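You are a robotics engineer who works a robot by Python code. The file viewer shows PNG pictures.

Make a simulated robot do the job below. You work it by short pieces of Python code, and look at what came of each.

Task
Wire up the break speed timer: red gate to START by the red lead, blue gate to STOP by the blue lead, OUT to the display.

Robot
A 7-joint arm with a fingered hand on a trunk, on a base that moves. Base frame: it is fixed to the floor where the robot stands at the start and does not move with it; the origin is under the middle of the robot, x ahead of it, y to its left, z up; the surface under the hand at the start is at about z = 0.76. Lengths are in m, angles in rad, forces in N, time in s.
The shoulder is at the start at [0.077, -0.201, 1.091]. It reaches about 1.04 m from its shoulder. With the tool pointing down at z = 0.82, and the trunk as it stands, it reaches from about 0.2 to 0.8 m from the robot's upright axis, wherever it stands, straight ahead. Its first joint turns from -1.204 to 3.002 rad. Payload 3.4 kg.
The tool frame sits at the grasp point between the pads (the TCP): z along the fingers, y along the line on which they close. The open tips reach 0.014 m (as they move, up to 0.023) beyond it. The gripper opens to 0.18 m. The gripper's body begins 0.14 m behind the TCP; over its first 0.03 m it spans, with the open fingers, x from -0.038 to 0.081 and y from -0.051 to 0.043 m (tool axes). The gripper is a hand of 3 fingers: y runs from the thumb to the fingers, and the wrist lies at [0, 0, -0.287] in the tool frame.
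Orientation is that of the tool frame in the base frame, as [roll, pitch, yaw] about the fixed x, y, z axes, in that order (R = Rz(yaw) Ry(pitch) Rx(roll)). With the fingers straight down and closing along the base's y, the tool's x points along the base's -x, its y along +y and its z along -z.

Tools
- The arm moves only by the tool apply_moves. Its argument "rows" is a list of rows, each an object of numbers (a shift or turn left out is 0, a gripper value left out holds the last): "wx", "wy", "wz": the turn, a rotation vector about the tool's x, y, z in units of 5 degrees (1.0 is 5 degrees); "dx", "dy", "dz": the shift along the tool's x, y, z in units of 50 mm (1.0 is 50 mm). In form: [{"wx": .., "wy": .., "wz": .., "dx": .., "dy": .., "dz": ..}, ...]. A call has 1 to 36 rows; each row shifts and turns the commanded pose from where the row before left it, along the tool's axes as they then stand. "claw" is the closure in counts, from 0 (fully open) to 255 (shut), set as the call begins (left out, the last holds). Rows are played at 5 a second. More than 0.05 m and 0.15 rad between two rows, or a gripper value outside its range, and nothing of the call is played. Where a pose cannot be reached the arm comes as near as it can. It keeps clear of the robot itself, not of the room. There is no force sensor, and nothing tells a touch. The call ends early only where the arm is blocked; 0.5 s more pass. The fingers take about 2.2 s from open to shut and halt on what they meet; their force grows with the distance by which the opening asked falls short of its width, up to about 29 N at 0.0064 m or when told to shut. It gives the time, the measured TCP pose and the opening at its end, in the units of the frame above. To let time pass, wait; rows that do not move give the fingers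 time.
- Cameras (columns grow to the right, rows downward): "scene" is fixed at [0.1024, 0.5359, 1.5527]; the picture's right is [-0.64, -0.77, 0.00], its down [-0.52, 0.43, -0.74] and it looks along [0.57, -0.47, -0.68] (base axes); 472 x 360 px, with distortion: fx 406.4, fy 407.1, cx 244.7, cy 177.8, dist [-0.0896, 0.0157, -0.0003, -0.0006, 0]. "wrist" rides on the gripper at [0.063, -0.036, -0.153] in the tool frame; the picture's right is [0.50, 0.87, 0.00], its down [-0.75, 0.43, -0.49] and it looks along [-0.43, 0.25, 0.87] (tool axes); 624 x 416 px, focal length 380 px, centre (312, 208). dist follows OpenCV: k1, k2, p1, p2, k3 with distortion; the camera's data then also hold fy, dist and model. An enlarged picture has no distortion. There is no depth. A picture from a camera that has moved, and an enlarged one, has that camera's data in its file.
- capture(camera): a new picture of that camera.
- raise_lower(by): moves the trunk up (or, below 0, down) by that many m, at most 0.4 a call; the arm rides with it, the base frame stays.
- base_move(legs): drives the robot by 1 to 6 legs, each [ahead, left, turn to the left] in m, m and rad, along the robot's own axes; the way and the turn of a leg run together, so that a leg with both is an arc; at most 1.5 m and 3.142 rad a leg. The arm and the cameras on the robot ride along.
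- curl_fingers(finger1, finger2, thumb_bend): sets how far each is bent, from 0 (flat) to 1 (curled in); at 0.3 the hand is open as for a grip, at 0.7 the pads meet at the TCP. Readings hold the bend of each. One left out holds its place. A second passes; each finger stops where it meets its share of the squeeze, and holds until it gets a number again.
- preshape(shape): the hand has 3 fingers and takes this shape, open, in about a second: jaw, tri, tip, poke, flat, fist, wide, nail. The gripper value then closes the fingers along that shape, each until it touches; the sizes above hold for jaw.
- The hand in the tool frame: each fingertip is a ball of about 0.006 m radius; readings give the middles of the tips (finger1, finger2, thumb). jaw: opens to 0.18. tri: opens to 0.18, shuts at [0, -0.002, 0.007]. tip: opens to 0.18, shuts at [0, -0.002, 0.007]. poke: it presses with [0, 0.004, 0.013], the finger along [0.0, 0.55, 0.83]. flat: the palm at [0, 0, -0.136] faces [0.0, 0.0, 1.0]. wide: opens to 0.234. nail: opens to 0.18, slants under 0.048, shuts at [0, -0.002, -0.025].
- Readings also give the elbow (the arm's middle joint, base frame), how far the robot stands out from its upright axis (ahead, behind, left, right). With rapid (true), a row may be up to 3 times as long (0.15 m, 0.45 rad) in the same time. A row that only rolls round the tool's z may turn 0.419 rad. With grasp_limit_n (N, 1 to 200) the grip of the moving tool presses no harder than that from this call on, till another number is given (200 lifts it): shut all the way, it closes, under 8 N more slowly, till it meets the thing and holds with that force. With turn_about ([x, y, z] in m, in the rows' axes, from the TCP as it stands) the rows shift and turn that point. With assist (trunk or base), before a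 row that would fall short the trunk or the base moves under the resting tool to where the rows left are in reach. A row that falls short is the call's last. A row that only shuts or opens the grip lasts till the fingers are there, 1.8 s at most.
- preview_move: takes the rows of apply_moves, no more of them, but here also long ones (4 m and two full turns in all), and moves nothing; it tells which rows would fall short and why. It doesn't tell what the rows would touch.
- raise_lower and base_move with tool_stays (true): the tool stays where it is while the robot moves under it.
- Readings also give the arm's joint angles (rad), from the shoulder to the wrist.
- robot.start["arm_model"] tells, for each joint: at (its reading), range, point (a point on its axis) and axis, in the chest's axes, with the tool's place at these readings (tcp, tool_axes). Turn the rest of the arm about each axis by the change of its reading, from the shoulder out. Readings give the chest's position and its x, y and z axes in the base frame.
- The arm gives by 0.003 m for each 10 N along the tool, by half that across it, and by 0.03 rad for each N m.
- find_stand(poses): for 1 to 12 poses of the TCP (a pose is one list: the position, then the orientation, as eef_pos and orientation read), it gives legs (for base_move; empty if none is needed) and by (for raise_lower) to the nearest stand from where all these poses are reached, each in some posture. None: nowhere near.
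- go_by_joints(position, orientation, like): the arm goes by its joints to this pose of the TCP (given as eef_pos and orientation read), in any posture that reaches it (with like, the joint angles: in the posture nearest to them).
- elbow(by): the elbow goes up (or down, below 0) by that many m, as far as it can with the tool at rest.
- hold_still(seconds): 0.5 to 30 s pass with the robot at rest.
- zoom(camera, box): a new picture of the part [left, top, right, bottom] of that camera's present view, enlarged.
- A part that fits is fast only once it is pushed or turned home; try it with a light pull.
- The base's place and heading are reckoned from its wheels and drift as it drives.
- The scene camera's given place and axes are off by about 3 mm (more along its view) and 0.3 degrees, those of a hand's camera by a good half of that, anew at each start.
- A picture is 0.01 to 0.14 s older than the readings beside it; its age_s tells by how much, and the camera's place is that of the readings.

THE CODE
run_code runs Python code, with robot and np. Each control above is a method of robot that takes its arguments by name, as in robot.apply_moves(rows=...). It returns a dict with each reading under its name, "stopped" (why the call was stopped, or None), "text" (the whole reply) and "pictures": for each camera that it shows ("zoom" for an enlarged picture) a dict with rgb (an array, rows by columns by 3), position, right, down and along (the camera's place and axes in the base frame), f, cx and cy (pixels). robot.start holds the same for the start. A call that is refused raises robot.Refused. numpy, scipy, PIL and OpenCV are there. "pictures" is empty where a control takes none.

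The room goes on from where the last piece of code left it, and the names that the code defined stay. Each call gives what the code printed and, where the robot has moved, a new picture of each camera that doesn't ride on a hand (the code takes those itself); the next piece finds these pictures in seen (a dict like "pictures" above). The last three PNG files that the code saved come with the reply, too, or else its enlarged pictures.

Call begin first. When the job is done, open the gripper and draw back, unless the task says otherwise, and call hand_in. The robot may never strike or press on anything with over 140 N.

Request:
begin()

```text
The code runs in /workdir/runs/start0.
time_s: 0.0
eef_pos: [0.6003, 0.0718, 1.0944]
orientation: [-3.14, -0.002, 3.141]
width: 0.1797
shape: jaw
bend: [0.3, 0.3, 0.3]
fingertips: [[0.0838, 0.0482, 0.0068], [-0.0834, 0.0484, 0.007], [-0.0004, -0.0961, 0.0073]]
joint angles: [2.093, 0.124, -1.21, 1.379, 1.841, -2.011, -0.195]
elbow: [0.4355, -0.2208, 1.2249]
trunk travel left (down, up): [-0.2, 0.342]
robot x, y, heading: [-0.0006, -0.0007, 0.006]
stands out: [0.693, 0.255, 0.235, 0.299]
chest position: [0.063, -0.0029, 1.0934]
chest axes: [[0.9807, 0.0004, -0.1955], [0.0, 1.0, 0.0019], [0.1955, -0.0019, 0.9807]]
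at 0 s; pictures: scene
```

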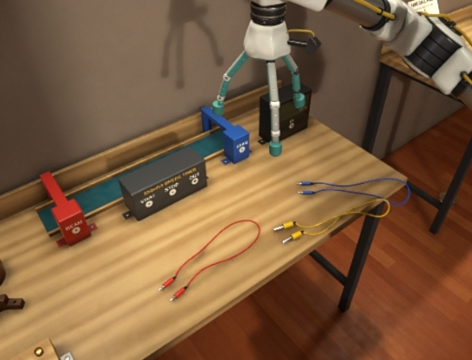

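```python
from PIL import Image
import json
print(robot.start.keys())
print(robot.start['arm_model'])
def save(p,name):
    Image.fromarray(np.asarray(p['rgb']).astype(np.uint8)).save(name)
r=robot.zoom(camera='scene',box=[20,140,220,290]);print(r['text']);save(r['pictures']['zoom'],'a.png')
r=robot.zoom(camera='scene',box=[180,70,340,190]);save(r['pictures']['zoom'],'b.png')
r=robot.capture(camera='wrist');print(r['pictures'].keys());p=r['pictures']['wrist'];save(p,'c.png')
print({k:v for k,v in p.items() if k!='rgb'})
```

```text
dict_keys(['stopped', 'text', 'time_s', 'eef_pos', 'orientation', 'width', 'shape', 'bend', 'fingertips', 'joint angles', 'elbow', 'trunk travel left (down, up)', 'robot x, y, heading', 'stands out', 'chest position', 'chest axes', 'pictures', 'arm_model'])
{'at': [2.09317, 0.12339, -1.21004, 1.37916, 1.84097, -2.01097, -0.1946], 'range': [[-1.15192, 2.96706], [-0.40143, 2.56563], [-2.56563, 2.56563], [0.03491, 2.51327], [-2.86234, 2.86234], [-2.00713, 2.00713], [-3.00197, 3.00197]], 'point': [[0.0149, -0.124, 0.0001], [0.0148, -0.1989, 0.0003], [0.1139, -0.213, 0.0579], [0.3424, -0.2162, 0.204], [0.3798, -0.1247, 0.2686], [0.4647, 0.0771, 0.3903], [0.4757, 0.077, 0.3364]], 'axis': [[-0.0004, -1.0, 0.0019], [0.5029, -0.0018, -0.8644], [0.8577, -0.1226, 0.4993], [-0.5082, -0.3486, 0.7875], [0.0873, 0.8889, 0.4498], [0.9614, -0.1934, 0.1958], [0.199, -0.003, -0.98]], 'slides': [False, False, False, False, False, False, False], 'tcp': [0.5219, 0.0763, 0.1088], 'tool_axes': [[-0.98, 0.0, -0.199], [0.0006, 1.0, -0.0029], [0.199, -0.003, -0.98]]}
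2.27 times; it has an f, cx and cy of its own
dict_keys(['wrist'])
{'position': array([0.5394, 0.0353, 1.2496]), 'right': array([-0.4998,  0.8661,  0.0012]), 'down': array([0.7551, 0.435 , 0.4904]), 'along': array([ 0.4243,  0.2461, -0.8715]), 'f': 379.9, 'cx': 312.0, 'cy': 208.0, 'age_s': 0.036}
at 0 s; pictures: a.png, b.png, c.png
```

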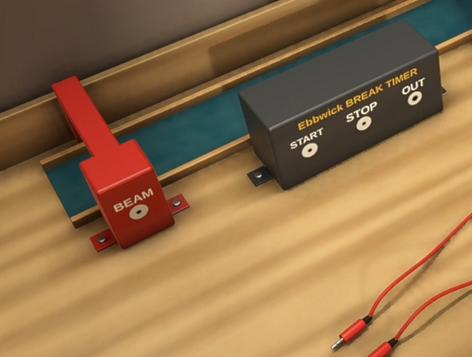

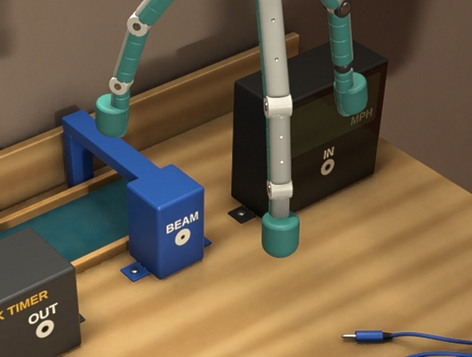

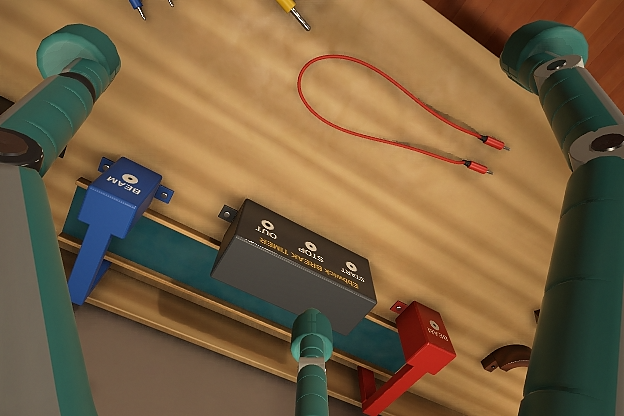

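```python
import cv2
from scipy.spatial.transform import Rotation as Rot
S0=robot.start['pictures']['scene']
print({k:v for k,v in S0.items() if k!='rgb'})
W0=p
r=robot.zoom(camera='scene',box=[140,200,280,310]);save(r['pictures']['zoom'],'a.png');Zr=r['pictures']['zoom']
print({k:v for k,v in Zr.items() if k!='rgb'})
r=robot.zoom(camera='scene',box=[260,150,420,270]);save(r['pictures']['zoom'],'b.png');Zy=r['pictures']['zoom']
r=robot.zoom(camera='scene',box=[0,220,180,360]);save(r['pictures']['zoom'],'c.png')
```

```text
{'position': array([0.1024, 0.5359, 1.5527]), 'right': array([-0.6361, -0.7716,  0.    ]), 'down': array([-0.5221,  0.4305, -0.7363]), 'along': array([ 0.5681, -0.4684, -0.6767]), 'f': 406.4, 'cx': 244.7, 'cy': 177.8, 'fy': 407.1, 'dist': array([-0.0896,  0.0157, -0.0003, -0.0006,  0.    ]), 'model': 'radial', 'age_s': 0.087}
{'position': array([0.1024, 0.5359, 1.5527]), 'right': array([-0.6361, -0.7716,  0.    ]), 'down': array([-0.5221,  0.4305, -0.7363]), 'along': array([ 0.5681, -0.4684, -0.6767]), 'f': 1297.6, 'cx': 348.6, 'cy': -70.9, 'age_s': 0.087}
at 0 s; pictures: a.png, b.png, c.png
```

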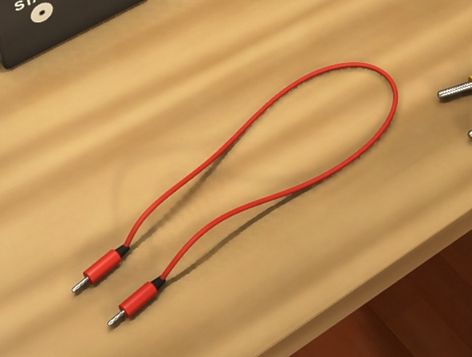

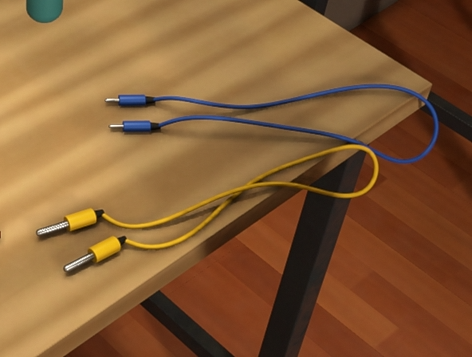

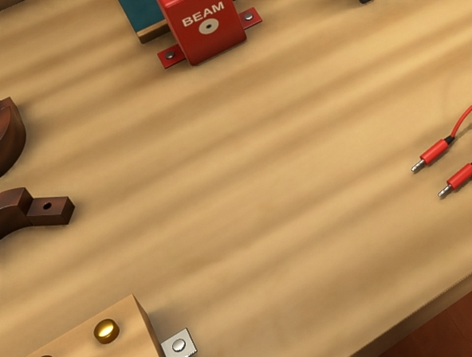

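```python
def ray(p,u,v):
    f=p['f'];fy=p.get('fy',f)
    x=(u-p['cx'])/f;y=(v-p['cy'])/fy
    if 'dist' in p:
        K=np.array([[f,0,p['cx']],[0,fy,p['cy']],[0,0,1.]])
        x,y=cv2.undistortPoints(np.array([[[u,v]]],float),K,np.array(p['dist'],float))[0,0]
    d=x*np.array(p['right'])+y*np.array(p['down'])+np.array(p['along'])
    return np.array(p['position'],float),d/np.linalg.norm(d)
def onz(p,u,v,z):
    o,d=ray(p,u,v);return o+d*(z-o[2])/d[2]
def tri(obs):
    A=np.zeros((3,3));b=np.zeros(3);rs=[]
    for p,u,v in obs:
        o,d=ray(p,u,v);M=np.eye(3)-np.outer(d,d);A+=M;b+=M@o;rs.append((o,M))
    X=np.linalg.solve(A,b)
    return X,[round(float(np.linalg.norm(M@(X-o))),4) for o,M in rs]
def proj(p,X):
    q=np.array(X)-np.array(p['position'])
    x,y,z=q@np.array(p['right']),q@np.array(p['down']),q@np.array(p['along'])
    x/=z;y/=z
    if 'dist' in p:
        k1,k2,p1,p2,k3=p['dist'];r2=x*x+y*y;s=1+k1*r2+k2*r2*r2+k3*r2**3
        x,y=x*s+2*p1*x*y+p2*(r2+2*x*x),y*s+p1*(r2+2*y*y)+2*p2*x*y
    return np.array([p['f']*x+p['cx'],p.get('fy',p['f'])*y+p['cy']])
np.set_printoptions(precision=4,suppress=True)
for n,s,w in [('redgate',(76,230),(434,326)),('start',(150,203),(351,266)),('stop',(173,192),(311,246)),('out',(194,181),(268,225)),('blue',(241,151),(130,179))]:
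    print(n,tri([(S0,*s),(W0,*w)]))
print('r1 tip',tri([(Zr,74,291),(W0,492,173)]))
print('r2 tip',tri([(Zr,110,326),(W0,509,149)]))
print('r1 back',tri([(Zr,127,247),(W0,465,162)]))
print('r2 back',tri([(Zr,163,280),(W0,481,137)]))
for n,uv in [('b1',(107,102)),('b1b',(155,99)),('b2',(110,127)),('b2b',(160,124)),('y1',(38,234)),('y1b',(103,213)),('y2',(65,271)),('y2b',(125,240))]:
    print(n,onz(Zy,*uv,0.765))
for uv in [(409,178),(145,358),(311,117),(0,222)]: print(onz(S0,*uv,0.76))
```

```text
redgate (array([0.8538, 0.451 , 0.7967]), [0.0003, 0.0003])
start (array([0.8169, 0.2633, 0.7979]), [0.0005, 0.0005])
stop (array([0.8165, 0.1942, 0.7951]), [0.0002, 0.0002])
out (array([0.8185, 0.1248, 0.7917]), [0.001, 0.001])
blue (array([ 0.8553, -0.0701,  0.7753]), [0.0002, 0.0002])
r1 tip (array([0.6041, 0.3683, 0.7562]), [0.0014, 0.0014])
r2 tip (array([0.5653, 0.3633, 0.756 ]), [0.0012, 0.0012])
r1 back (array([0.6095, 0.3216, 0.7594]), [0.0009, 0.0009])
r2 back (array([0.5711, 0.3165, 0.7586]), [0.0009, 0.0009])
b1 [ 0.6491 -0.1065  0.765 ]
b1b [ 0.6222 -0.1459  0.765 ]
b2 [ 0.6226 -0.084   0.765 ]
b2b [ 0.595 -0.124  0.765]
y1 [0.5684 0.0588 0.765 ]
y1b [ 0.5495 -0.0021  0.765 ]
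y2 [0.5238 0.0686 0.765 ]
y2b [0.5153 0.0051 0.765 ]
[ 0.4614 -0.3831  0.76  ]
[0.4878 0.4733 0.76  ]
[ 0.8614 -0.3873  0.76  ]
[1.0473 0.5986 0.76  ]
at 0 s; pictures: none, as the robot has not moved
```

```python
last=robot.start
def upd(r):
    global last
    if 'eef_pos' in r: last=r
    if r.get('stopped'): print('STOPPED',r['stopped'])
    return r
def pose():
    return np.array(last['eef_pos'],float),Rot.from_euler('xyz',last['orientation']).as_matrix()
def Rdown(yaw_deg,pitch_deg=0):
    # plug direction (tool -x) at yaw; pitch>0: fingers lean toward the plug direction
    R0=np.array([[-1,0,0],[0,1,0],[0,0,-1.]])
    return Rot.from_euler('z',yaw_deg,degrees=True).as_matrix()@Rot.from_euler('y',-pitch_deg,degrees=True).as_matrix()@R0
def eul(R): return list(Rot.from_matrix(R).as_euler('xyz'))
def P6(p,R): return [float(x) for x in list(p)+eul(R)]
for name,ps in [('red',[P6([0.57,0.34,0.76],Rdown(85)),P6([0.83,0.451,0.797],Rdown(0)),P6([0.8,0.263,0.797],Rdown(0))]),
  ('blue',[P6([0.61,-0.11,0.76],Rdown(55)),P6([0.83,-0.07,0.78],Rdown(0)),P6([0.8,0.19,0.797],Rdown(0))]),
  ('all',[P6([0.57,0.34,0.76],Rdown(85)),P6([0.83,0.451,0.797],Rdown(0)),P6([0.61,-0.11,0.76],Rdown(55)),P6([0.52,0.03,0.76],Rdown(80)),P6([0.83,-0.07,0.78],Rdown(0)),P6([0.8,-0.27,0.797],Rdown(0))])]:
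    print(name,robot.find_stand(poses=ps)['text'])
r=upd(robot.preshape(shape='nail'));print(r['text'])
r=upd(robot.apply_moves(rows=[{}]*8,claw=215));print(r['text']);print(r['pictures'].keys())
r=robot.capture(camera='wrist');save(r['pictures']['wrist'],'a.png')
r=robot.zoom(camera='scene',box=[200,20,350,170]);save(r['pictures']['zoom'],'b.png')
```

```text
red legs: [[0.3, 0.3, 0.0]]
by: 0.0
blue legs: [[0.225, 0.075, 0.0]]
by: 0.0
all legs: [[0.3, 0.3, 0.0]]
by: 0.1
time_s: 0.9
eef_pos: [0.6001, 0.072, 1.0944]
orientation: [-3.142, -0.002, 3.141]
width: 0.1797
shape: nail
bend: [0.3, 0.3, 0.3]
fingertips: [[0.0838, 0.0482, 0.0068], [-0.0834, 0.0484, 0.007], [-0.0004, -0.0961, 0.0073]]
joint angles: [2.093, 0.124, -1.21, 1.379, 1.841, -2.011, -0.194]
elbow: [0.4355, -0.2208, 1.2249]
trunk travel left (down, up): [-0.2, 0.342]
robot x, y, heading: [-0.0006, -0.0007, 0.006]
stands out: [0.693, 0.255, 0.235, 0.299]
chest position: [0.063, -0.0029, 1.0934]
chest axes: [[0.9807, 0.0004, -0.1955], [0.0, 1.0, 0.0019], [0.1955, -0.0019, 0.9807]]
time_s: 5.8
eef_pos: [0.5993, 0.0733, 1.0961]
orientation: [-3.142, -0.002, 3.141]
width: 0.0275
shape: nail
bend: [0.69, 0.69, 0.48]
fingertips: [[0.0166, 0.0109, -0.0241], [-0.0177, 0.0097, -0.0257], [0.0004, -0.0201, -0.0254]]
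joint angles: [2.094, 0.122, -1.208, 1.379, 1.843, -2.012, -0.192]
elbow: [0.4394, -0.2162, 1.227]
joints allow a turn about the tool's z of: [3.665, -2.793]
trunk travel left (down, up): [-0.2, 0.342]
robot x, y, heading: [-0.0006, -0.0007, 0.006]
stands out: [0.682, 0.255, 0.235, 0.298]
chest position: [0.063, -0.0028, 1.0934]
chest axes: [[0.9807, 0.0004, -0.1954], [0.0, 1.0, 0.0019], [0.1954, -0.0018, 0.9807]]
dict_keys([])
at 6 s; pictures: scene, a.png, b.png
```

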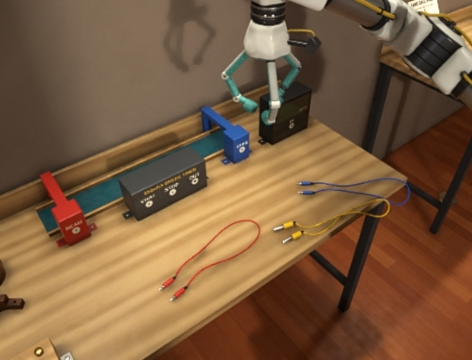

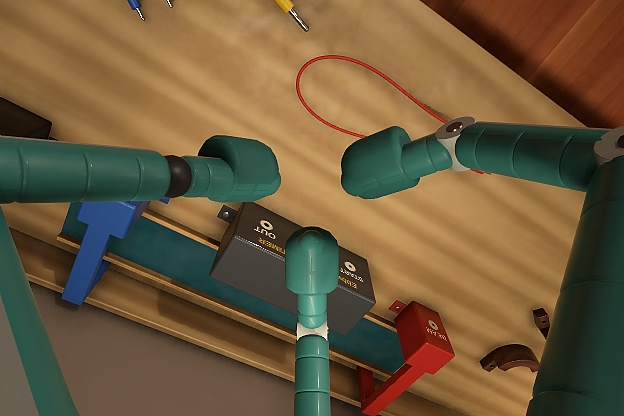

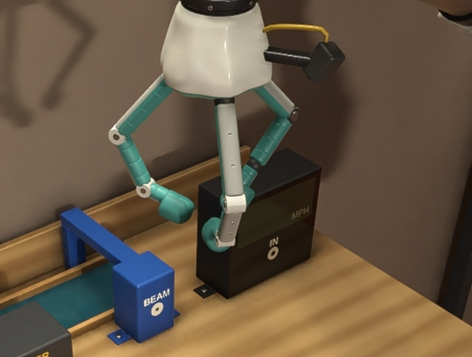

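```python
def show(r):
    print({k:r[k] for k in ['time_s','eef_pos','orientation','width','bend','fingertips','joint angles'] if k in r})
def mont(ps,name):
    ims=[np.asarray(p['rgb']).astype(np.uint8) if isinstance(p,dict) else p for p in ps]
    h=max(i.shape[0] for i in ims)
    ims=[np.pad(i,((0,h-i.shape[0]),(0,0),(0,0))) for i in ims]
    Image.fromarray(np.hstack(ims)).save(name)
def cap(): return robot.capture(camera='wrist')['pictures']['wrist']
def zoom(c,box): return robot.zoom(camera=c,box=[int(round(b)) for b in box])['pictures']['zoom']
r=upd(robot.apply_moves(rows=[{}]*4,claw=240));show(r)
mont([cap(),zoom('scene',[210,30,330,150])],'a.png')
r=upd(robot.preshape(shape='tip'))
r=upd(robot.apply_moves(rows=[{}]*10,claw=240));show(r)
mont([cap(),zoom('scene',[210,30,330,150])],'b.png')
r=upd(robot.preshape(shape='jaw'))
r=upd(robot.apply_moves(rows=[{}]*10,claw=240));show(r)
mont([cap(),zoom('scene',[210,30,330,150])],'c.png')
```

```text
{'time_s': 7.3, 'eef_pos': [0.5993, 0.0733, 1.0961], 'orientation': [-3.142, -0.002, 3.141], 'width': 0.0103, 'bend': [0.73, 0.73, 0.48], 'fingertips': [[0.0098, 0.0065, -0.0251], [-0.0107, 0.006, -0.0253], [0.0004, -0.0108, -0.0252]], 'joint angles': [2.094, 0.122, -1.208, 1.379, 1.843, -2.012, -0.192]}
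{'time_s': 12.8, 'eef_pos': [0.5993, 0.0733, 1.0961], 'orientation': [-3.142, -0.002, 3.141], 'width': 0.0099, 'bend': [0.68, 0.68, 0.68], 'fingertips': [[0.0105, 0.0059, 0.0063], [-0.0096, 0.0057, 0.0066], [0.0001, -0.0107, 0.0068]], 'joint angles': [2.094, 0.122, -1.208, 1.379, 1.843, -2.012, -0.192]}
{'time_s': 18.4, 'eef_pos': [0.5993, 0.0733, 1.0961], 'orientation': [-3.142, -0.002, 3.141], 'width': 0.0092, 'bend': [0.68, 0.68, 0.68], 'fingertips': [[0.0101, 0.0058, 0.0082], [-0.01, 0.0061, 0.0077], [0.0006, -0.0118, 0.008]], 'joint angles': [2.094, 0.122, -1.208, 1.379, 1.843, -2.012, -0.192]}
at 18 s; pictures: scene, a.png, b.png, c.png
```

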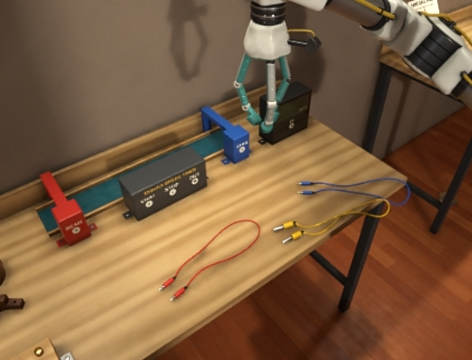

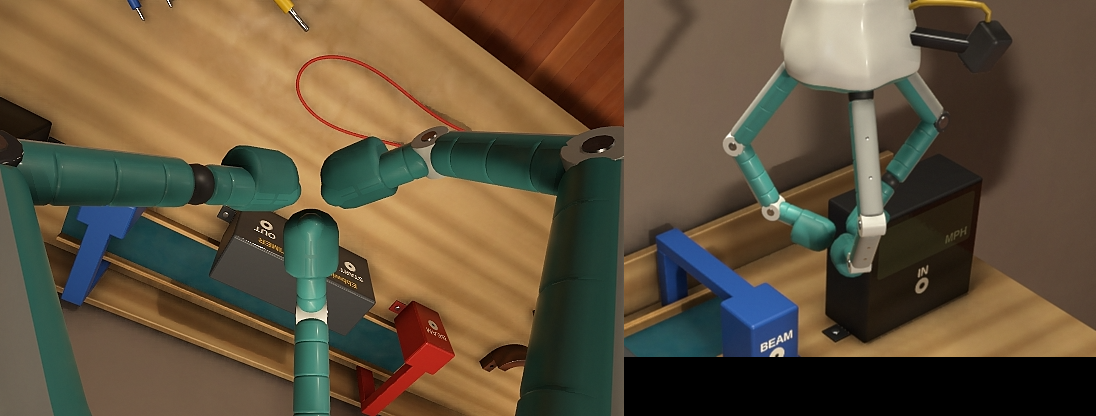

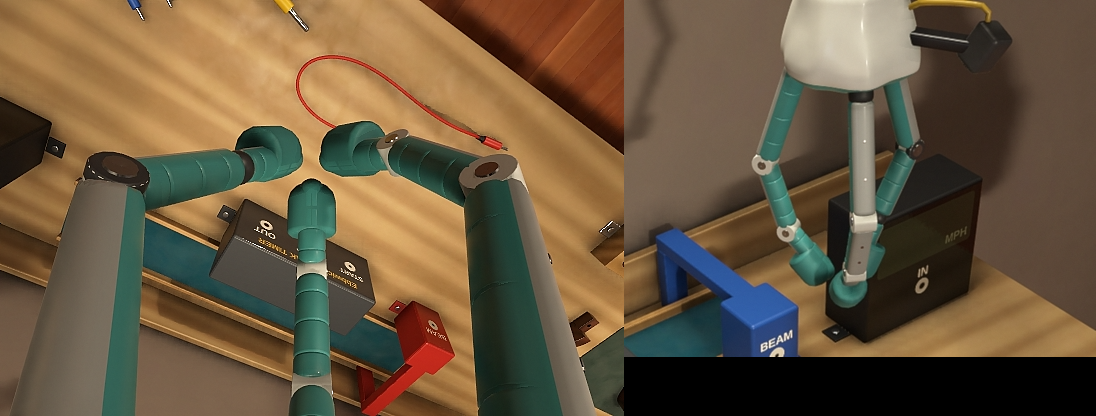

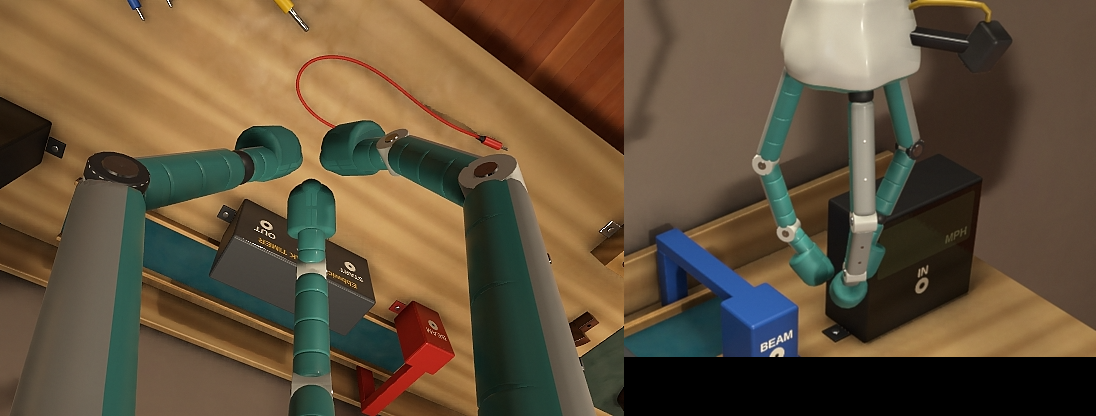

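```python
def tipsW():
    p,R=pose();return [p+R@np.array(t) for t in last['fingertips']]
def overlay(pic,pts=[],rad=0.006,scale=1,col=(255,0,0)):
    im=np.asarray(pic['rgb']).astype(np.uint8).copy()
    if scale!=1: im=cv2.resize(im,None,fx=scale,fy=scale,interpolation=cv2.INTER_CUBIC)
    for X in pts:
        uv=(proj(pic,X)+0.5)*scale-0.5
        d=(np.array(X)-pic['position'])@pic['along']
        if rad>0: cv2.circle(im,(int(round(uv[0])),int(round(uv[1]))),max(1,int(rad*pic['f']/d*scale)),col,1,cv2.LINE_AA)
        cv2.drawMarker(im,(int(round(uv[0])),int(round(uv[1]))),col,cv2.MARKER_CROSS,5,1)
    return im
def zat(cam,X,w,ref=None):
    if cam=='scene': ref=S0;asp=360/472;Wd,Ht=472,360
    else:
        ref=ref or cap();asp=416/624;Wd,Ht=624,416
    u,v=proj(ref,X);h=w*asp
    l=min(max(u-w/2,0),Wd-w);t=min(max(v-h/2,0),Ht-h)
    return zoom(cam,[l,t,l+w,t+h])
p,R=pose()
z=zat('wrist',p,200);Image.fromarray(overlay(z,tipsW(),scale=1.5)).save('a.png')
z=zat('scene',p+[0,0,0.02],79);Image.fromarray(overlay(z,tipsW(),scale=2)).save('b.png')
r=upd(robot.apply_moves(rows=[{}]*10,claw=150));show(r)
z=zat('scene',p+[0,0,0.02],79);Image.fromarray(overlay(z,tipsW(),scale=2)).save('c.png')
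```

```text
{'time_s': 21.4, 'eef_pos': [0.5993, 0.0733, 1.0961], 'orientation': [-3.142, -0.002, 3.141], 'width': 0.073, 'bend': [0.54, 0.54, 0.54], 'fingertips': [[0.0373, 0.0226, 0.008], [-0.0374, 0.0223, 0.0081], [0.0003, -0.043, 0.0085]], 'joint angles': [2.094, 0.122, -1.208, 1.379, 1.843, -2.012, -0.192]}
at 21 s; pictures: scene, a.png, b.png, c.png
```

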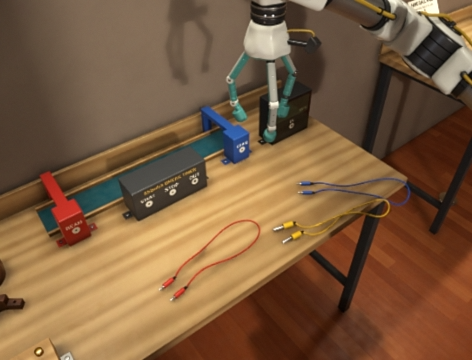

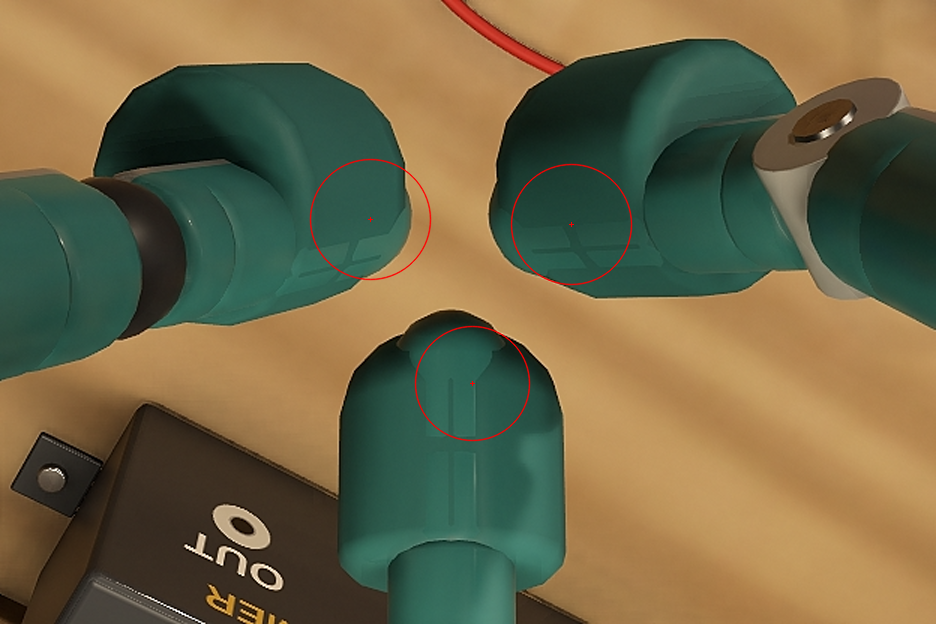

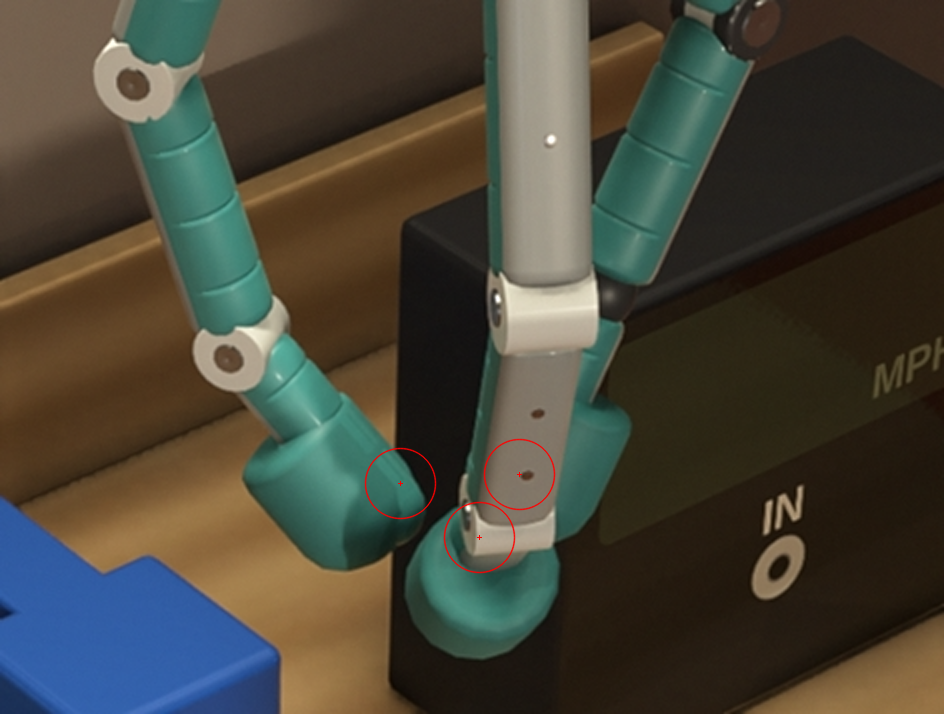

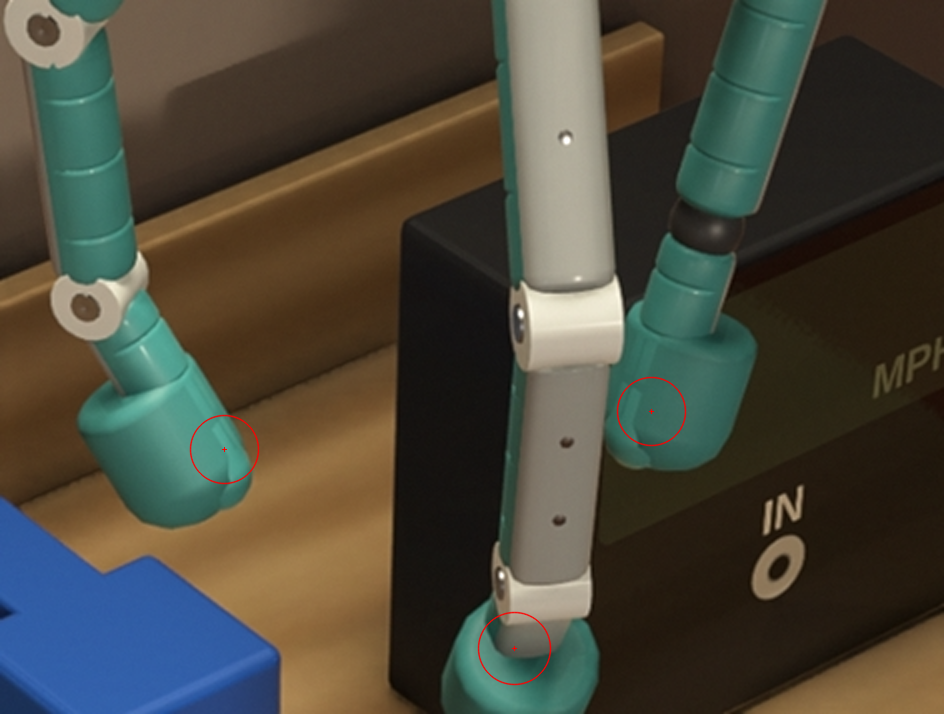

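```python
cmd=[*pose()]
def mkrows(p0,R0,p1,R1,step=0.03,astep=0.1):
    rv=Rot.from_matrix(R0.T@R1).as_rotvec()
    n=max(1,int(np.ceil(max(np.linalg.norm(p1-p0)/step,np.linalg.norm(rv)/astep)-1e-6)))
    rows=[];R=R0.copy();dp=(p1-p0)/n;dR=Rot.from_rotvec(rv/n).as_matrix()
    for i in range(n):
        d=R.T@dp/0.05;w=np.degrees(rv/n)/5
        rows.append(dict(dx=float(d[0]),dy=float(d[1]),dz=float(d[2]),wx=float(w[0]),wy=float(w[1]),wz=float(w[2])))
        R=R@dR
    return rows
def err(p1,R1):
    p,R=pose();return p-p1,np.degrees(Rot.from_matrix(R@R1.T).as_rotvec())
def goto(p1,R1=None,step=0.03,astep=0.1,frm='meas',quiet=False,**kw):
    global cmd
    p0,R0=pose() if frm=='meas' else cmd
    p1=np.array(p1,float);R1=cmd[1] if R1 is None else R1
    rows=mkrows(p0,R0,p1,R1,step,astep)
    for i in range(0,len(rows),36):
        r=upd(robot.apply_moves(rows=rows[i:i+36],**kw))
        if r.get('stopped'): break
    cmd=[p1,R1]
    e,a=err(p1,R1)
    if not quiet: print('at',pose()[0],'err mm',np.round(e*1000,1),'deg',np.round(a,2),'w',last['width'])
    return r
def prev(p1,R1):
    p0,R0=pose();return robot.preview_move(rows=mkrows(p0,R0,np.array(p1,float),R1,0.05,0.15))['text']
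r=upd(robot.apply_moves(rows=[{}]*5,claw=0))
print(prev([0.55,0.25,0.9],Rdown(0)))
print(prev([0.55,0.25,0.9],Rdown(0,30)))
print(prev([0.55,0.0,0.9],Rdown(0,0)))
print(prev([0.55,0.3,0.9],Rdown(80,0)))
```

```text
every row is in reach
fingertips at the last pose, as now bent (base frame): [[0.466, 0.297, 0.893], [0.634, 0.298, 0.893], [0.55, 0.152, 0.893]]
every row is in reach
fingertips at the last pose, as now bent (base frame): [[0.481, 0.297, 0.852], [0.626, 0.298, 0.936], [0.554, 0.152, 0.894]]
every row is in reach
fingertips at the last pose, as now bent (base frame): [[0.466, 0.047, 0.893], [0.634, 0.048, 0.894], [0.55, -0.097, 0.893]]
every row is in reach
fingertips at the last pose, as now bent (base frame): [[0.488, 0.225, 0.893], [0.517, 0.391, 0.893], [0.646, 0.283, 0.893]]
at 24 s; pictures: scene
```

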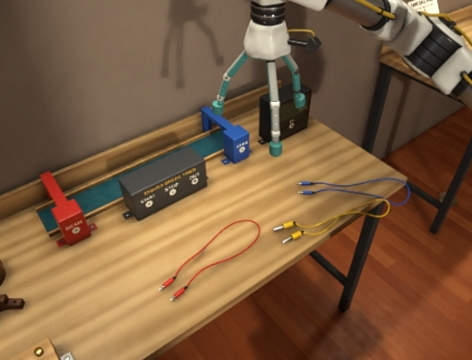

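```python
V={}
goto([0.57,0.33,0.88],Rdown(0));show(last)
V['r0']=cap();V['r0z']=zat('wrist',[0.588,0.342,0.757],208,V['r0']);V['r0p']=pose()
mont([V['r0'],V['r0z']],'a.png')
goto([0.58,0.30,0.88],Rdown(80));show(last)
V['r1']=cap();V['r1z']=zat('wrist',[0.588,0.342,0.757],208,V['r1']);V['r1p']=pose()
mont([V['r1'],V['r1z']],'b.png')
```

```text
at [0.5734 0.3105 0.8942] err mm [  3.4 -19.5  14.2] deg [-0.09  0.11 -0.03] w 0.1791
{'time_s': 27.6, 'eef_pos': [0.5734, 0.3105, 0.8942], 'orientation': [-3.14, -0.002, 3.141], 'width': 0.1791, 'bend': [0.3, 0.3, 0.3], 'fingertips': [[0.0839, 0.048, 0.0067], [-0.0843, 0.0483, 0.0073], [-0.0001, -0.0967, 0.0071]], 'joint angles': [1.972, -0.401, -1.566, 0.99, 1.772, -1.611, -0.175]}
at [0.58   0.3015 0.8795] err mm [ 0.   1.5 -0.5] deg [ 0.21  0.17 -0.21] w 0.1791
{'time_s': 30.9, 'eef_pos': [0.58, 0.3015, 0.8795], 'orientation': [3.138, 0.003, -1.749], 'width': 0.1791, 'bend': [0.3, 0.3, 0.3], 'fingertips': [[0.0839, 0.048, 0.0067], [-0.0843, 0.0483, 0.0073], [-0.0001, -0.0967, 0.0071]], 'joint angles': [1.897, -0.368, -1.518, 1.03, 1.677, -1.635, -1.559]}
at 31 s; pictures: scene, a.png, b.png
```

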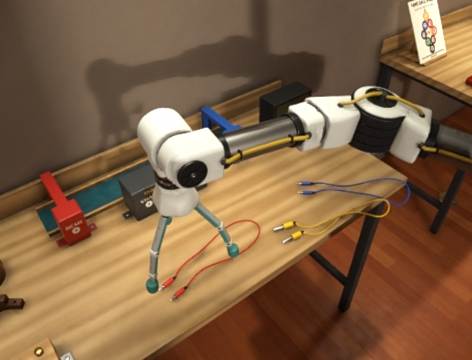

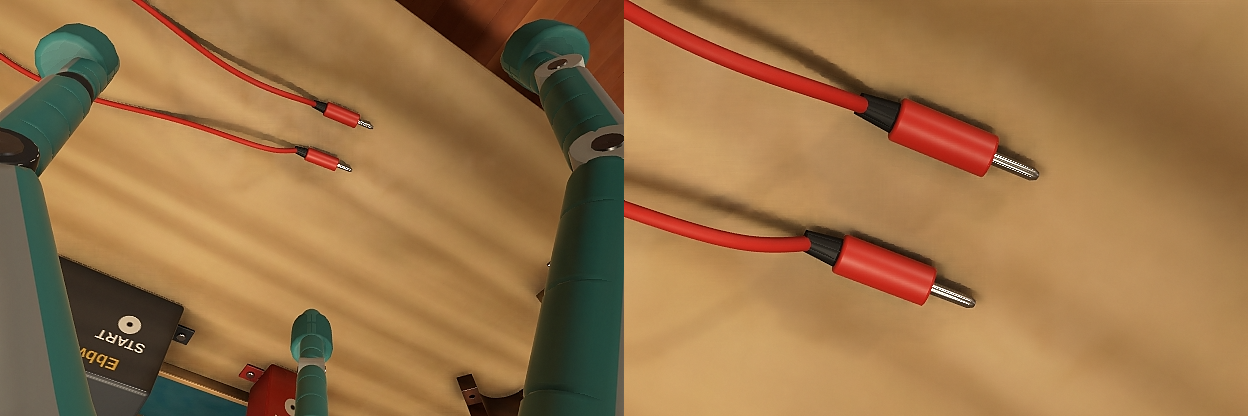

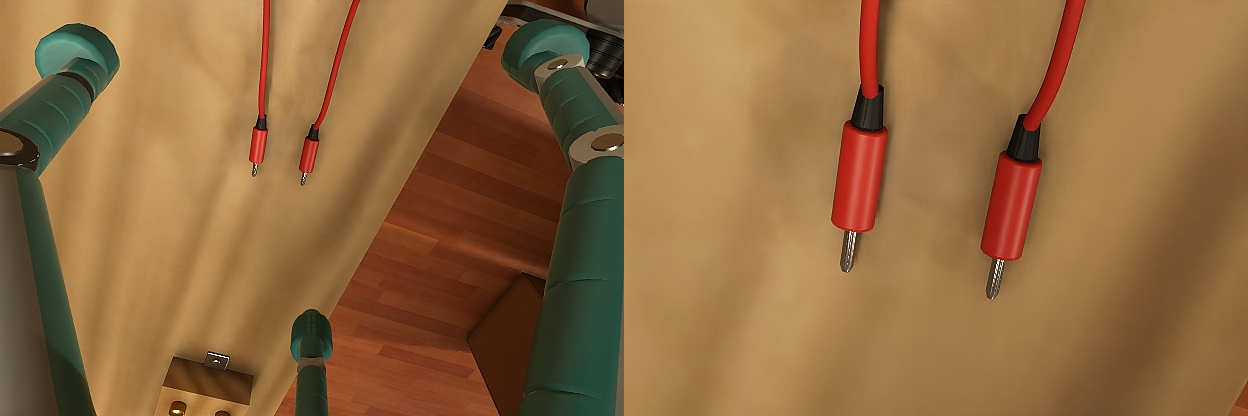

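```python
A,B=V['r0z'],V['r1z']
o=624
for n,a,b in [('1 tip',(975,304),(846,272)),('1 front',(928,286),(851,225)),('1 back',(840,254),(865,128)),('1 boot',(808,241),(871,92)),
              ('2 tip',(1039,177),(992,298)),('2 front',(990,157),(1000,254)),('2 back',(897,118),(1021,158)),('2 boot',(862,104),(1029,121))]:
    print(n,tri([(A,a[0]-o,a[1]),(B,b[0]-o,b[1])]))
X=np.array([0.607,0.342,0.757]);d=(X-B['position'])@B['along'];print(d,B['f'],'dia',43*d/B['f'],'pin',13*d/B['f'])
print(last['text'])
```

```text
1 tip (array([0.6046, 0.3648, 0.7617]), [0.0002, 0.0002])
1 front (array([0.6068, 0.3512, 0.7615]), [0.0006, 0.0006])
1 back (array([0.6106, 0.3257, 0.7614]), [0.0003, 0.0003])
1 boot (array([0.6116, 0.3166, 0.7614]), [0.0003, 0.0003])
2 tip (array([0.5662, 0.3595, 0.7616]), [0.0001, 0.0001])
2 front (array([0.5683, 0.3459, 0.7621]), [0.0004, 0.0004])
2 back (array([0.5719, 0.3203, 0.7607]), [0.0003, 0.0003])
2 boot (array([0.5732, 0.3108, 0.7605]), [0.0002, 0.0002])
0.29090817999999996 1137.0 dia 0.011001804520668424 pin 0.0033261269481090583
time_s: 30.9
eef_pos: [0.58, 0.3015, 0.8795]
orientation: [3.138, 0.003, -1.749]
width: 0.1791
shape: jaw
bend: [0.3, 0.3, 0.3]
fingertips: [[0.0839, 0.048, 0.0067], [-0.0843, 0.0483, 0.0073], [-0.0001, -0.0967, 0.0071]]
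joint angles: [1.897, -0.368, -1.518, 1.03, 1.677, -1.635, -1.559]
elbow: [0.4185, -0.0344, 1.1441]
joints allow a turn about the tool's z of: [4.538, -1.396]
trunk travel left (down, up): [-0.2, 0.342]
robot x, y, heading: [-0.0007, -0.0007, 0.006]
stands out: [0.684, 0.255, 0.401, 0.277]
chest position: [0.0608, 0.0001, 1.0961]
chest axes: [[0.9813, 0.0, -0.1926], [0.0, 1.0, 0.0], [0.1926, 0.0, 0.9813]]
at 31 s; pictures: none, as the robot has not moved
```

```python
goto([0.68,0.02,0.88],Rdown(0),claw=230)
goto([0.68,0.02,0.79],Rdown(0),step=0.015)
goto([0.68,0.02,0.785],Rdown(0),step=0.015);show(last)
z=0.785
for i in range(11):
    z-=0.002
    r=upd(robot.apply_moves(rows=[{'dz':0.04},{}]))
    print(round(z,4),r['eef_pos'],r['orientation'],r['fingertips'],r['stopped'])
    if r['eef_pos'][2]-z>0.0022: break
p,R=pose()
zz=zat('scene',p+[0,0,0.01],79);Image.fromarray(overlay(zz,tipsW(),scale=2)).save('b.png')
zz=zat('wrist',p,200);Image.fromarray(overlay(zz,tipsW(),scale=1.5)).save('a.png')
```

```text
at [0.6795 0.0211 0.881 ] err mm [-0.5  1.1  1. ] deg [ 0.32 -0.34  0.26] w 0.017
at [0.6799 0.0192 0.7906] err mm [-0.1 -0.8  0.6] deg [-0.15 -0.23 -0.09] w 0.017
at [0.6804 0.019  0.7855] err mm [ 0.4 -1.   0.5] deg [-0.32  0.06 -0.15] w 0.017
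{'time_s': 37.9, 'eef_pos': [0.6804, 0.019, 0.7855], 'orientation': [-3.136, -0.001, 3.139], 'width': 0.017, 'bend': [0.66, 0.66, 0.66], 'fingertips': [[0.0127, 0.0083, 0.0071], [-0.0131, 0.0071, 0.0073], [-0.0009, -0.0152, 0.007]], 'joint angles': [1.798, 0.265, -1.669, 1.471, 1.609, -1.492, -0.368]}
0.783 [0.6809, 0.0183, 0.7832] [-3.136, -0.001, 3.139] [[0.0127, 0.0083, 0.0071], [-0.0131, 0.0071, 0.0073], [-0.0009, -0.0152, 0.007]] None
0.781 [0.6796, 0.0196, 0.7809] [-3.136, -0.001, 3.139] [[0.0127, 0.0083, 0.0071], [-0.0131, 0.0071, 0.0073], [-0.0009, -0.0152, 0.007]] None
0.779 [0.6819, 0.0191, 0.7793] [-3.136, -0.001, 3.139] [[0.0127, 0.0083, 0.0071], [-0.0131, 0.0071, 0.0073], [-0.0009, -0.0152, 0.007]] None
0.777 [0.6819, 0.0196, 0.7769] [-3.136, -0.001, 3.139] [[0.0127, 0.0083, 0.0071], [-0.0131, 0.0071, 0.0073], [-0.0009, -0.0152, 0.007]] None
0.775 [0.6799, 0.0196, 0.7753] [-3.136, -0.001, 3.139] [[0.0127, 0.0083, 0.0071], [-0.0131, 0.0071, 0.0073], [-0.0009, -0.0152, 0.007]] None
0.773 [0.6804, 0.0195, 0.7749] [-3.138, -0.001, 3.139] [[0.0124, 0.0069, 0.006], [-0.0131, 0.0071, 0.0073], [-0.0009, -0.0152, 0.007]] None
0.771 [0.6812, 0.0188, 0.774] [-3.138, 0.0, 3.139] [[0.0135, 0.0071, 0.0061], [-0.0131, 0.0071, 0.0073], [-0.0009, -0.0152, 0.007]] None
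at 42 s; pictures: scene, b.png, a.png
```

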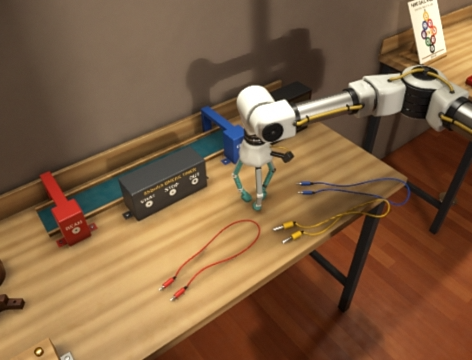

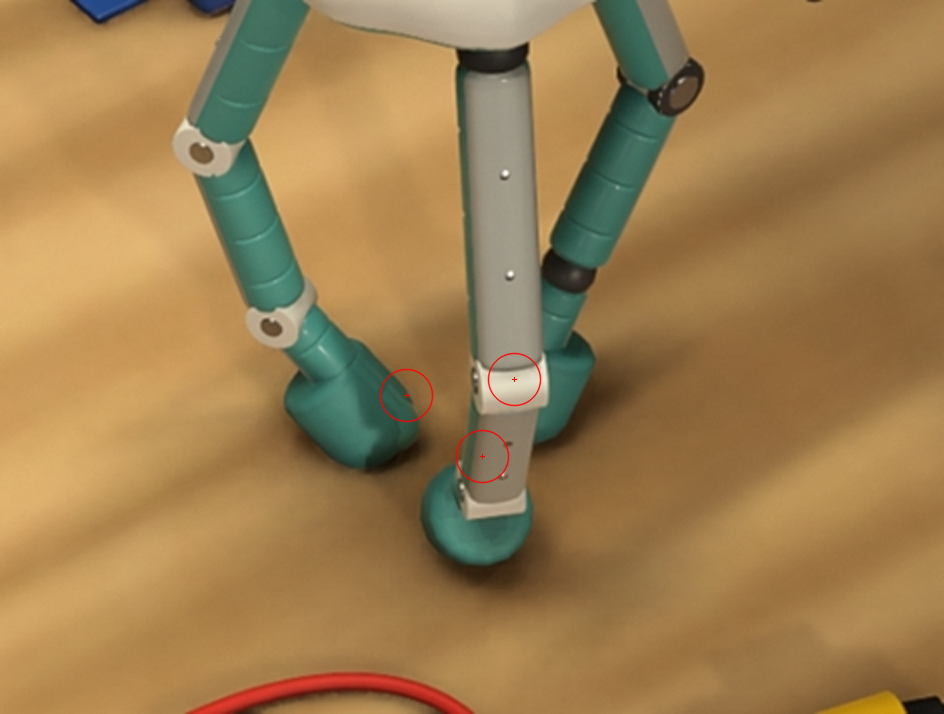

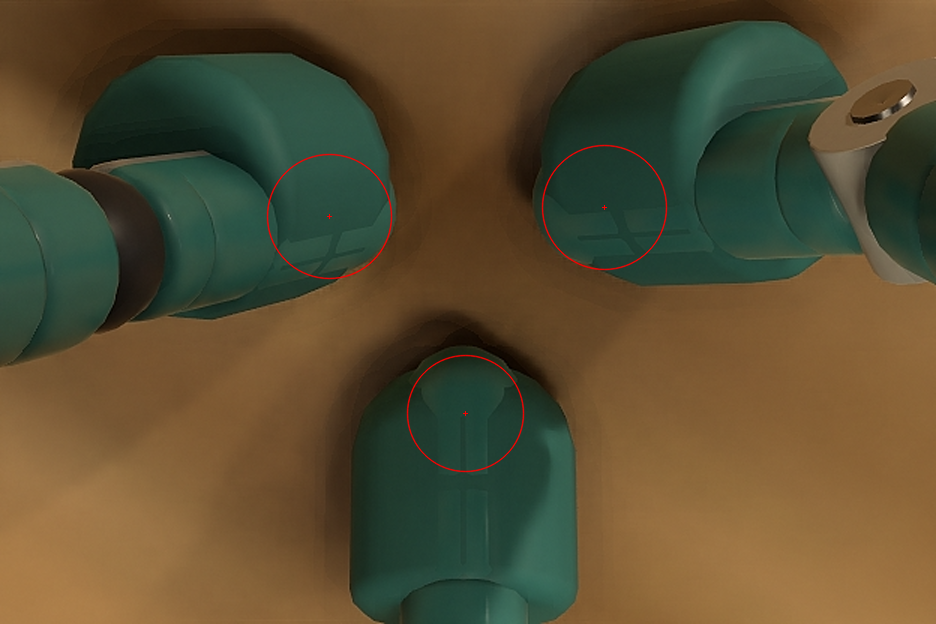

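```python
r=upd(robot.apply_moves(rows=[{'dz':-0.2}]*5+[{}]));print(r['eef_pos'],'expected if command persists',0.771+0.05)
goto([0.62,0.1,1.0],Rdown(0))
pT=np.array([0.6,0.2,1.02]);d=pT-S0['position'];d/=np.linalg.norm(d)
zt=np.array([0.5,0.6,-0.3]);zt-=d*(zt@d);zt/=np.linalg.norm(zt)
xt=-d;Rt=np.c_[xt,np.cross(zt,xt),zt];print(Rt)
print(prev(pT,Rt))
```

```text
[0.6806, 0.0198, 0.8205] expected if command persists 0.8210000000000001
at [0.6199 0.101  0.9987] err mm [-0.1  1.  -1.3] deg [ 0.21  0.52 -0.15] w 0.0168
[[-0.62    0.6581  0.4273]
 [ 0.4185 -0.1833  0.8895]
 [ 0.6637  0.7303 -0.1618]]
every row is in reach
fingertips at the last pose, as now bent (base frame): [[0.601, 0.21, 1.034], [0.617, 0.198, 1.016], [0.593, 0.207, 1.009]]
at 45 s; pictures: scene
```

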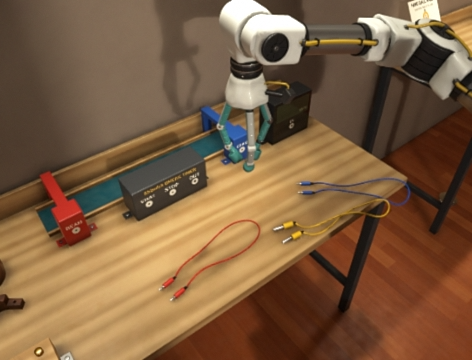

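```python
goto(pT,Rt);show(last)
def prof(w=79):
    p,R=pose()
    zz=zat('scene',p+R@[0,-0.025,-0.025],w)
    im=overlay(zz,[tipsW()[2]],scale=2)
    a=proj(zz,p)*2;b=proj(zz,p+R@[0,0,-0.06])*2;c=proj(zz,p+R@[0,-0.06,0])*2
    cv2.line(im,tuple(int(x) for x in a),tuple(int(x) for x in b),(0,0,255),1);cv2.line(im,tuple(int(x) for x in a),tuple(int(x) for x in c),(0,255,0),1)
    print(a,b,c)
    return zz,im
PJ,im=prof();PJpose=pose();PJt=last['fingertips'];Image.fromarray(im).save('a.png')
upd(robot.preshape(shape='nail'));r=upd(robot.apply_moves(rows=[{}]*10,claw=230));show(r)
PN,im=prof();PNpose=pose();PNt=last['fingertips'];Image.fromarray(im).save('b.png')
```

```text
at [0.6006 0.1988 1.0236] err mm [ 0.6 -1.2  3.6] deg [-0.15 -0.29  0.27] w 0.0168
{'time_s': 49.6, 'eef_pos': [0.6006, 0.1988, 1.0236], 'orientation': [1.788, -0.72, 2.553], 'width': 0.0168, 'bend': [0.66, 0.66, 0.66], 'fingertips': [[0.0129, 0.0078, 0.0079], [-0.0142, 0.0072, 0.0083], [-0.0009, -0.0152, 0.007]], 'joint angles': [1.223, 0.543, -1.18, 2.217, 0.539, -0.637, 1.395]}
[288.212  255.4748] [630.5681 155.743 ] [388.8179 597.8404]
{'time_s': 55.1, 'eef_pos': [0.6008, 0.199, 1.0234], 'orientation': [1.788, -0.718, 2.553], 'width': 0.0168, 'bend': [0.71, 0.71, 0.48], 'fingertips': [[0.0135, 0.008, -0.0248], [-0.0119, 0.0081, -0.0247], [-0.0004, -0.0147, -0.0241]], 'joint angles': [1.222, 0.543, -1.18, 2.215, 0.536, -0.637, 1.395]}
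[286.5998 256.2615] [628.9094 156.5422] [387.1734 598.5068]
at 55 s; pictures: scene, a.png, b.png
```

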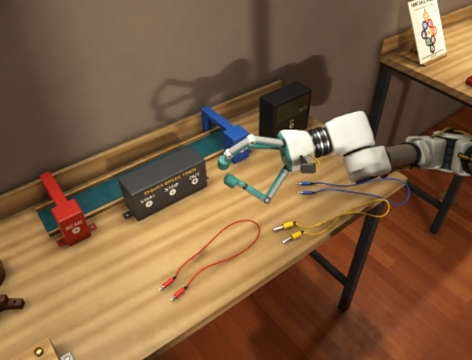

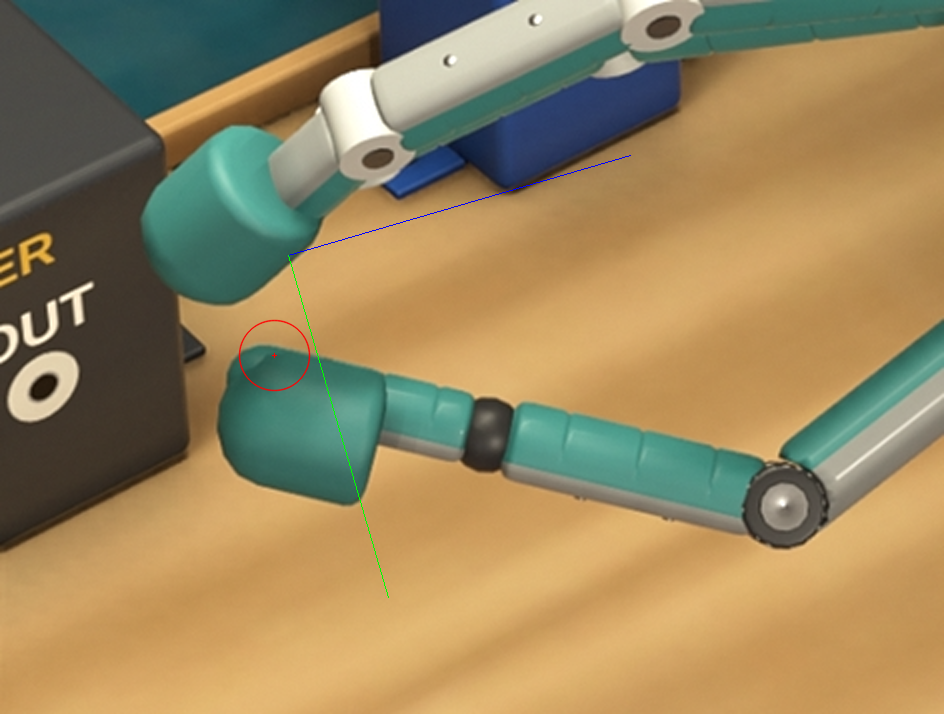

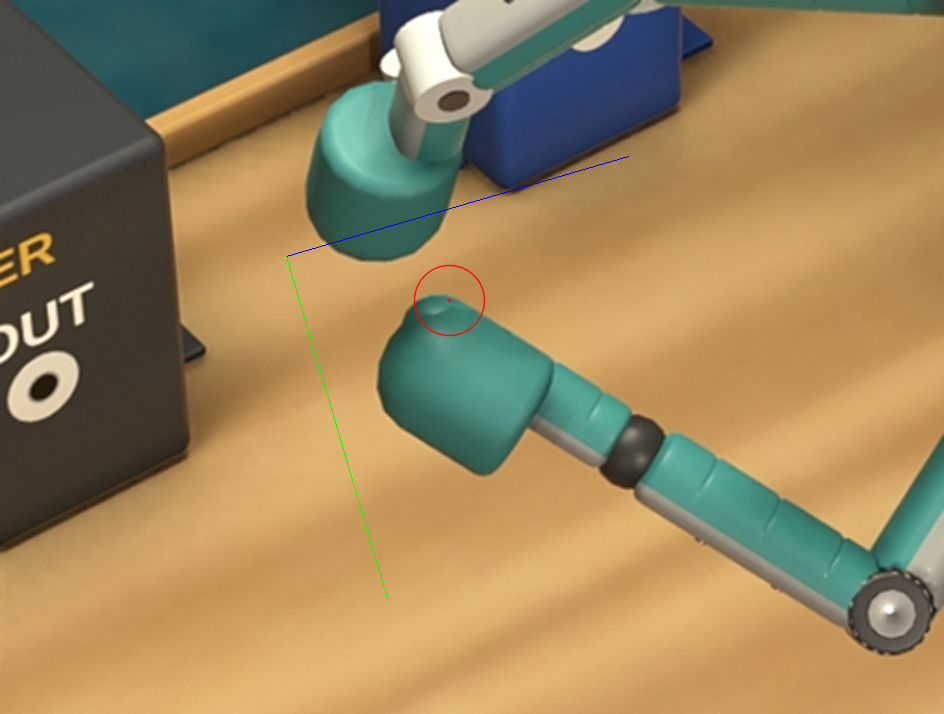

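```python
def Rz(d): return Rot.from_euler('z',d,degrees=True).as_matrix()
def Rx(d): return Rot.from_euler('x',d,degrees=True).as_matrix()
def Ry(d): return Rot.from_euler('y',d,degrees=True).as_matrix()
upd(robot.preshape(shape='jaw'))
goto(pT,Rt@Rz(-60),frm='cmd')
def prof2(w=110):
    p,R=pose()
    zz=zat('scene',p+R@[0,0,-0.055],w)
    im=overlay(zz,tipsW(),scale=1.3)
    a=proj(zz,p)*1.3;b=proj(zz,p+R@[0,0,-0.06])*1.3;c=proj(zz,p+R@[-0.052,0.03,0])*1.3
    cv2.line(im,tuple(int(x) for x in a),tuple(int(x) for x in b),(0,0,255),1);cv2.line(im,tuple(int(x) for x in a),tuple(int(x) for x in c),(0,255,0),1)
    print(a,b,c)
    return im
r=upd(robot.curl_fingers(finger1=0.3,finger2=0.0,thumb_bend=0.3));show(r);i1=prof2(150)
r=upd(robot.curl_fingers(finger2=0.68));r=upd(robot.hold_still(seconds=1.5));show(r);i2=prof2()
r=upd(robot.curl_fingers(finger2=0.85));r=upd(robot.hold_still(seconds=1.5));show(r);i3=prof2()
r=upd(robot.curl_fingers(finger2=1.0));r=upd(robot.hold_still(seconds=1.5));show(r);i4=prof2()
mont([i1,i2],'a.png');mont([i3,i4],'b.png')
r=upd(robot.curl_fingers(finger1=0.62,thumb_bend=0.62));r=upd(robot.hold_still(seconds=1.5));show(r);i5=prof2()
mont([i5,cap()],'c.png')
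```

```text
at [0.6008 0.1984 1.0212] err mm [ 0.8 -1.6  1.2] deg [-0.02 -0.22  0.16] w 0.1798
{'time_s': 59.5, 'eef_pos': [0.6008, 0.1985, 1.0213], 'orientation': [1.741, 0.309, 2.748], 'width': 0.1524, 'bend': [0.3, 0.0, 0.27], 'fingertips': [[0.0841, 0.0474, 0.0086], [-0.1192, 0.0693, -0.0153], [0.0, -0.0975, 0.0079]], 'joint angles': [1.461, 0.628, -1.471, 2.175, 0.288, -0.464, 0.737]}
[196.7338 263.2808] [315.008  229.0191] [161.963  144.2464]
{'time_s': 62.4, 'eef_pos': [0.6007, 0.1985, 1.0213], 'orientation': [1.741, 0.309, 2.748], 'width': 0.1524, 'bend': [0.3, 0.68, 0.27], 'fingertips': [[0.0841, 0.0474, 0.0086], [-0.0098, 0.0052, 0.0066], [0.0, -0.0975, 0.0079]], 'joint angles': [1.461, 0.628, -1.471, 2.175, 0.288, -0.464, 0.737]}
[157.0686 274.185 ] [318.0958 227.5376] [109.7292 112.1222]
{'time_s': 65.3, 'eef_pos': [0.6007, 0.1985, 1.0213], 'orientation': [1.741, 0.309, 2.748], 'width': 0.1524, 'bend': [0.3, 0.85, 0.27], 'fingertips': [[0.0841, 0.0474, 0.0086], [0.0257, -0.0147, -0.027], [0.0, -0.0975, 0.0079]], 'joint angles': [1.461, 0.628, -1.471, 2.175, 0.288, -0.464, 0.737]}
[157.0686 274.185 ] [318.0958 227.5376] [109.7292 112.1222]
{'time_s': 68.2, 'eef_pos': [0.6007, 0.1985, 1.0213], 'orientation': [1.741, 0.309, 2.748], 'width': 0.1524, 'bend': [0.3, 1.0, 0.27], 'fingertips': [[0.0841, 0.0474, 0.0086], [0.0377, -0.0226, -0.0703], [0.0, -0.0975, 0.0079]], 'joint angles': [1.461, 0.628, -1.471, 2.175, 0.288, -0.464, 0.737]}
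[157.0686 274.185 ] [318.0958 227.5376] [109.7292 112.1222]
{'time_s': 71.1, 'eef_pos': [0.6007, 0.1985, 1.0213], 'orientation': [1.741, 0.309, 2.748], 'width': 0.0271, 'bend': [0.62, 1.0, 0.62], 'fingertips': [[0.0215, 0.013, 0.0064], [0.0377, -0.0226, -0.0703], [0.0004, -0.0235, 0.0079]], 'joint angles': [1.461, 0.628, -1.471, 2.175, 0.288, -0.464, 0.737]}
[157.0686 274.185 ] [318.0958 227.5376] [109.7292 112.1222]
at 71 s; pictures: scene, a.png, b.png, c.png
```

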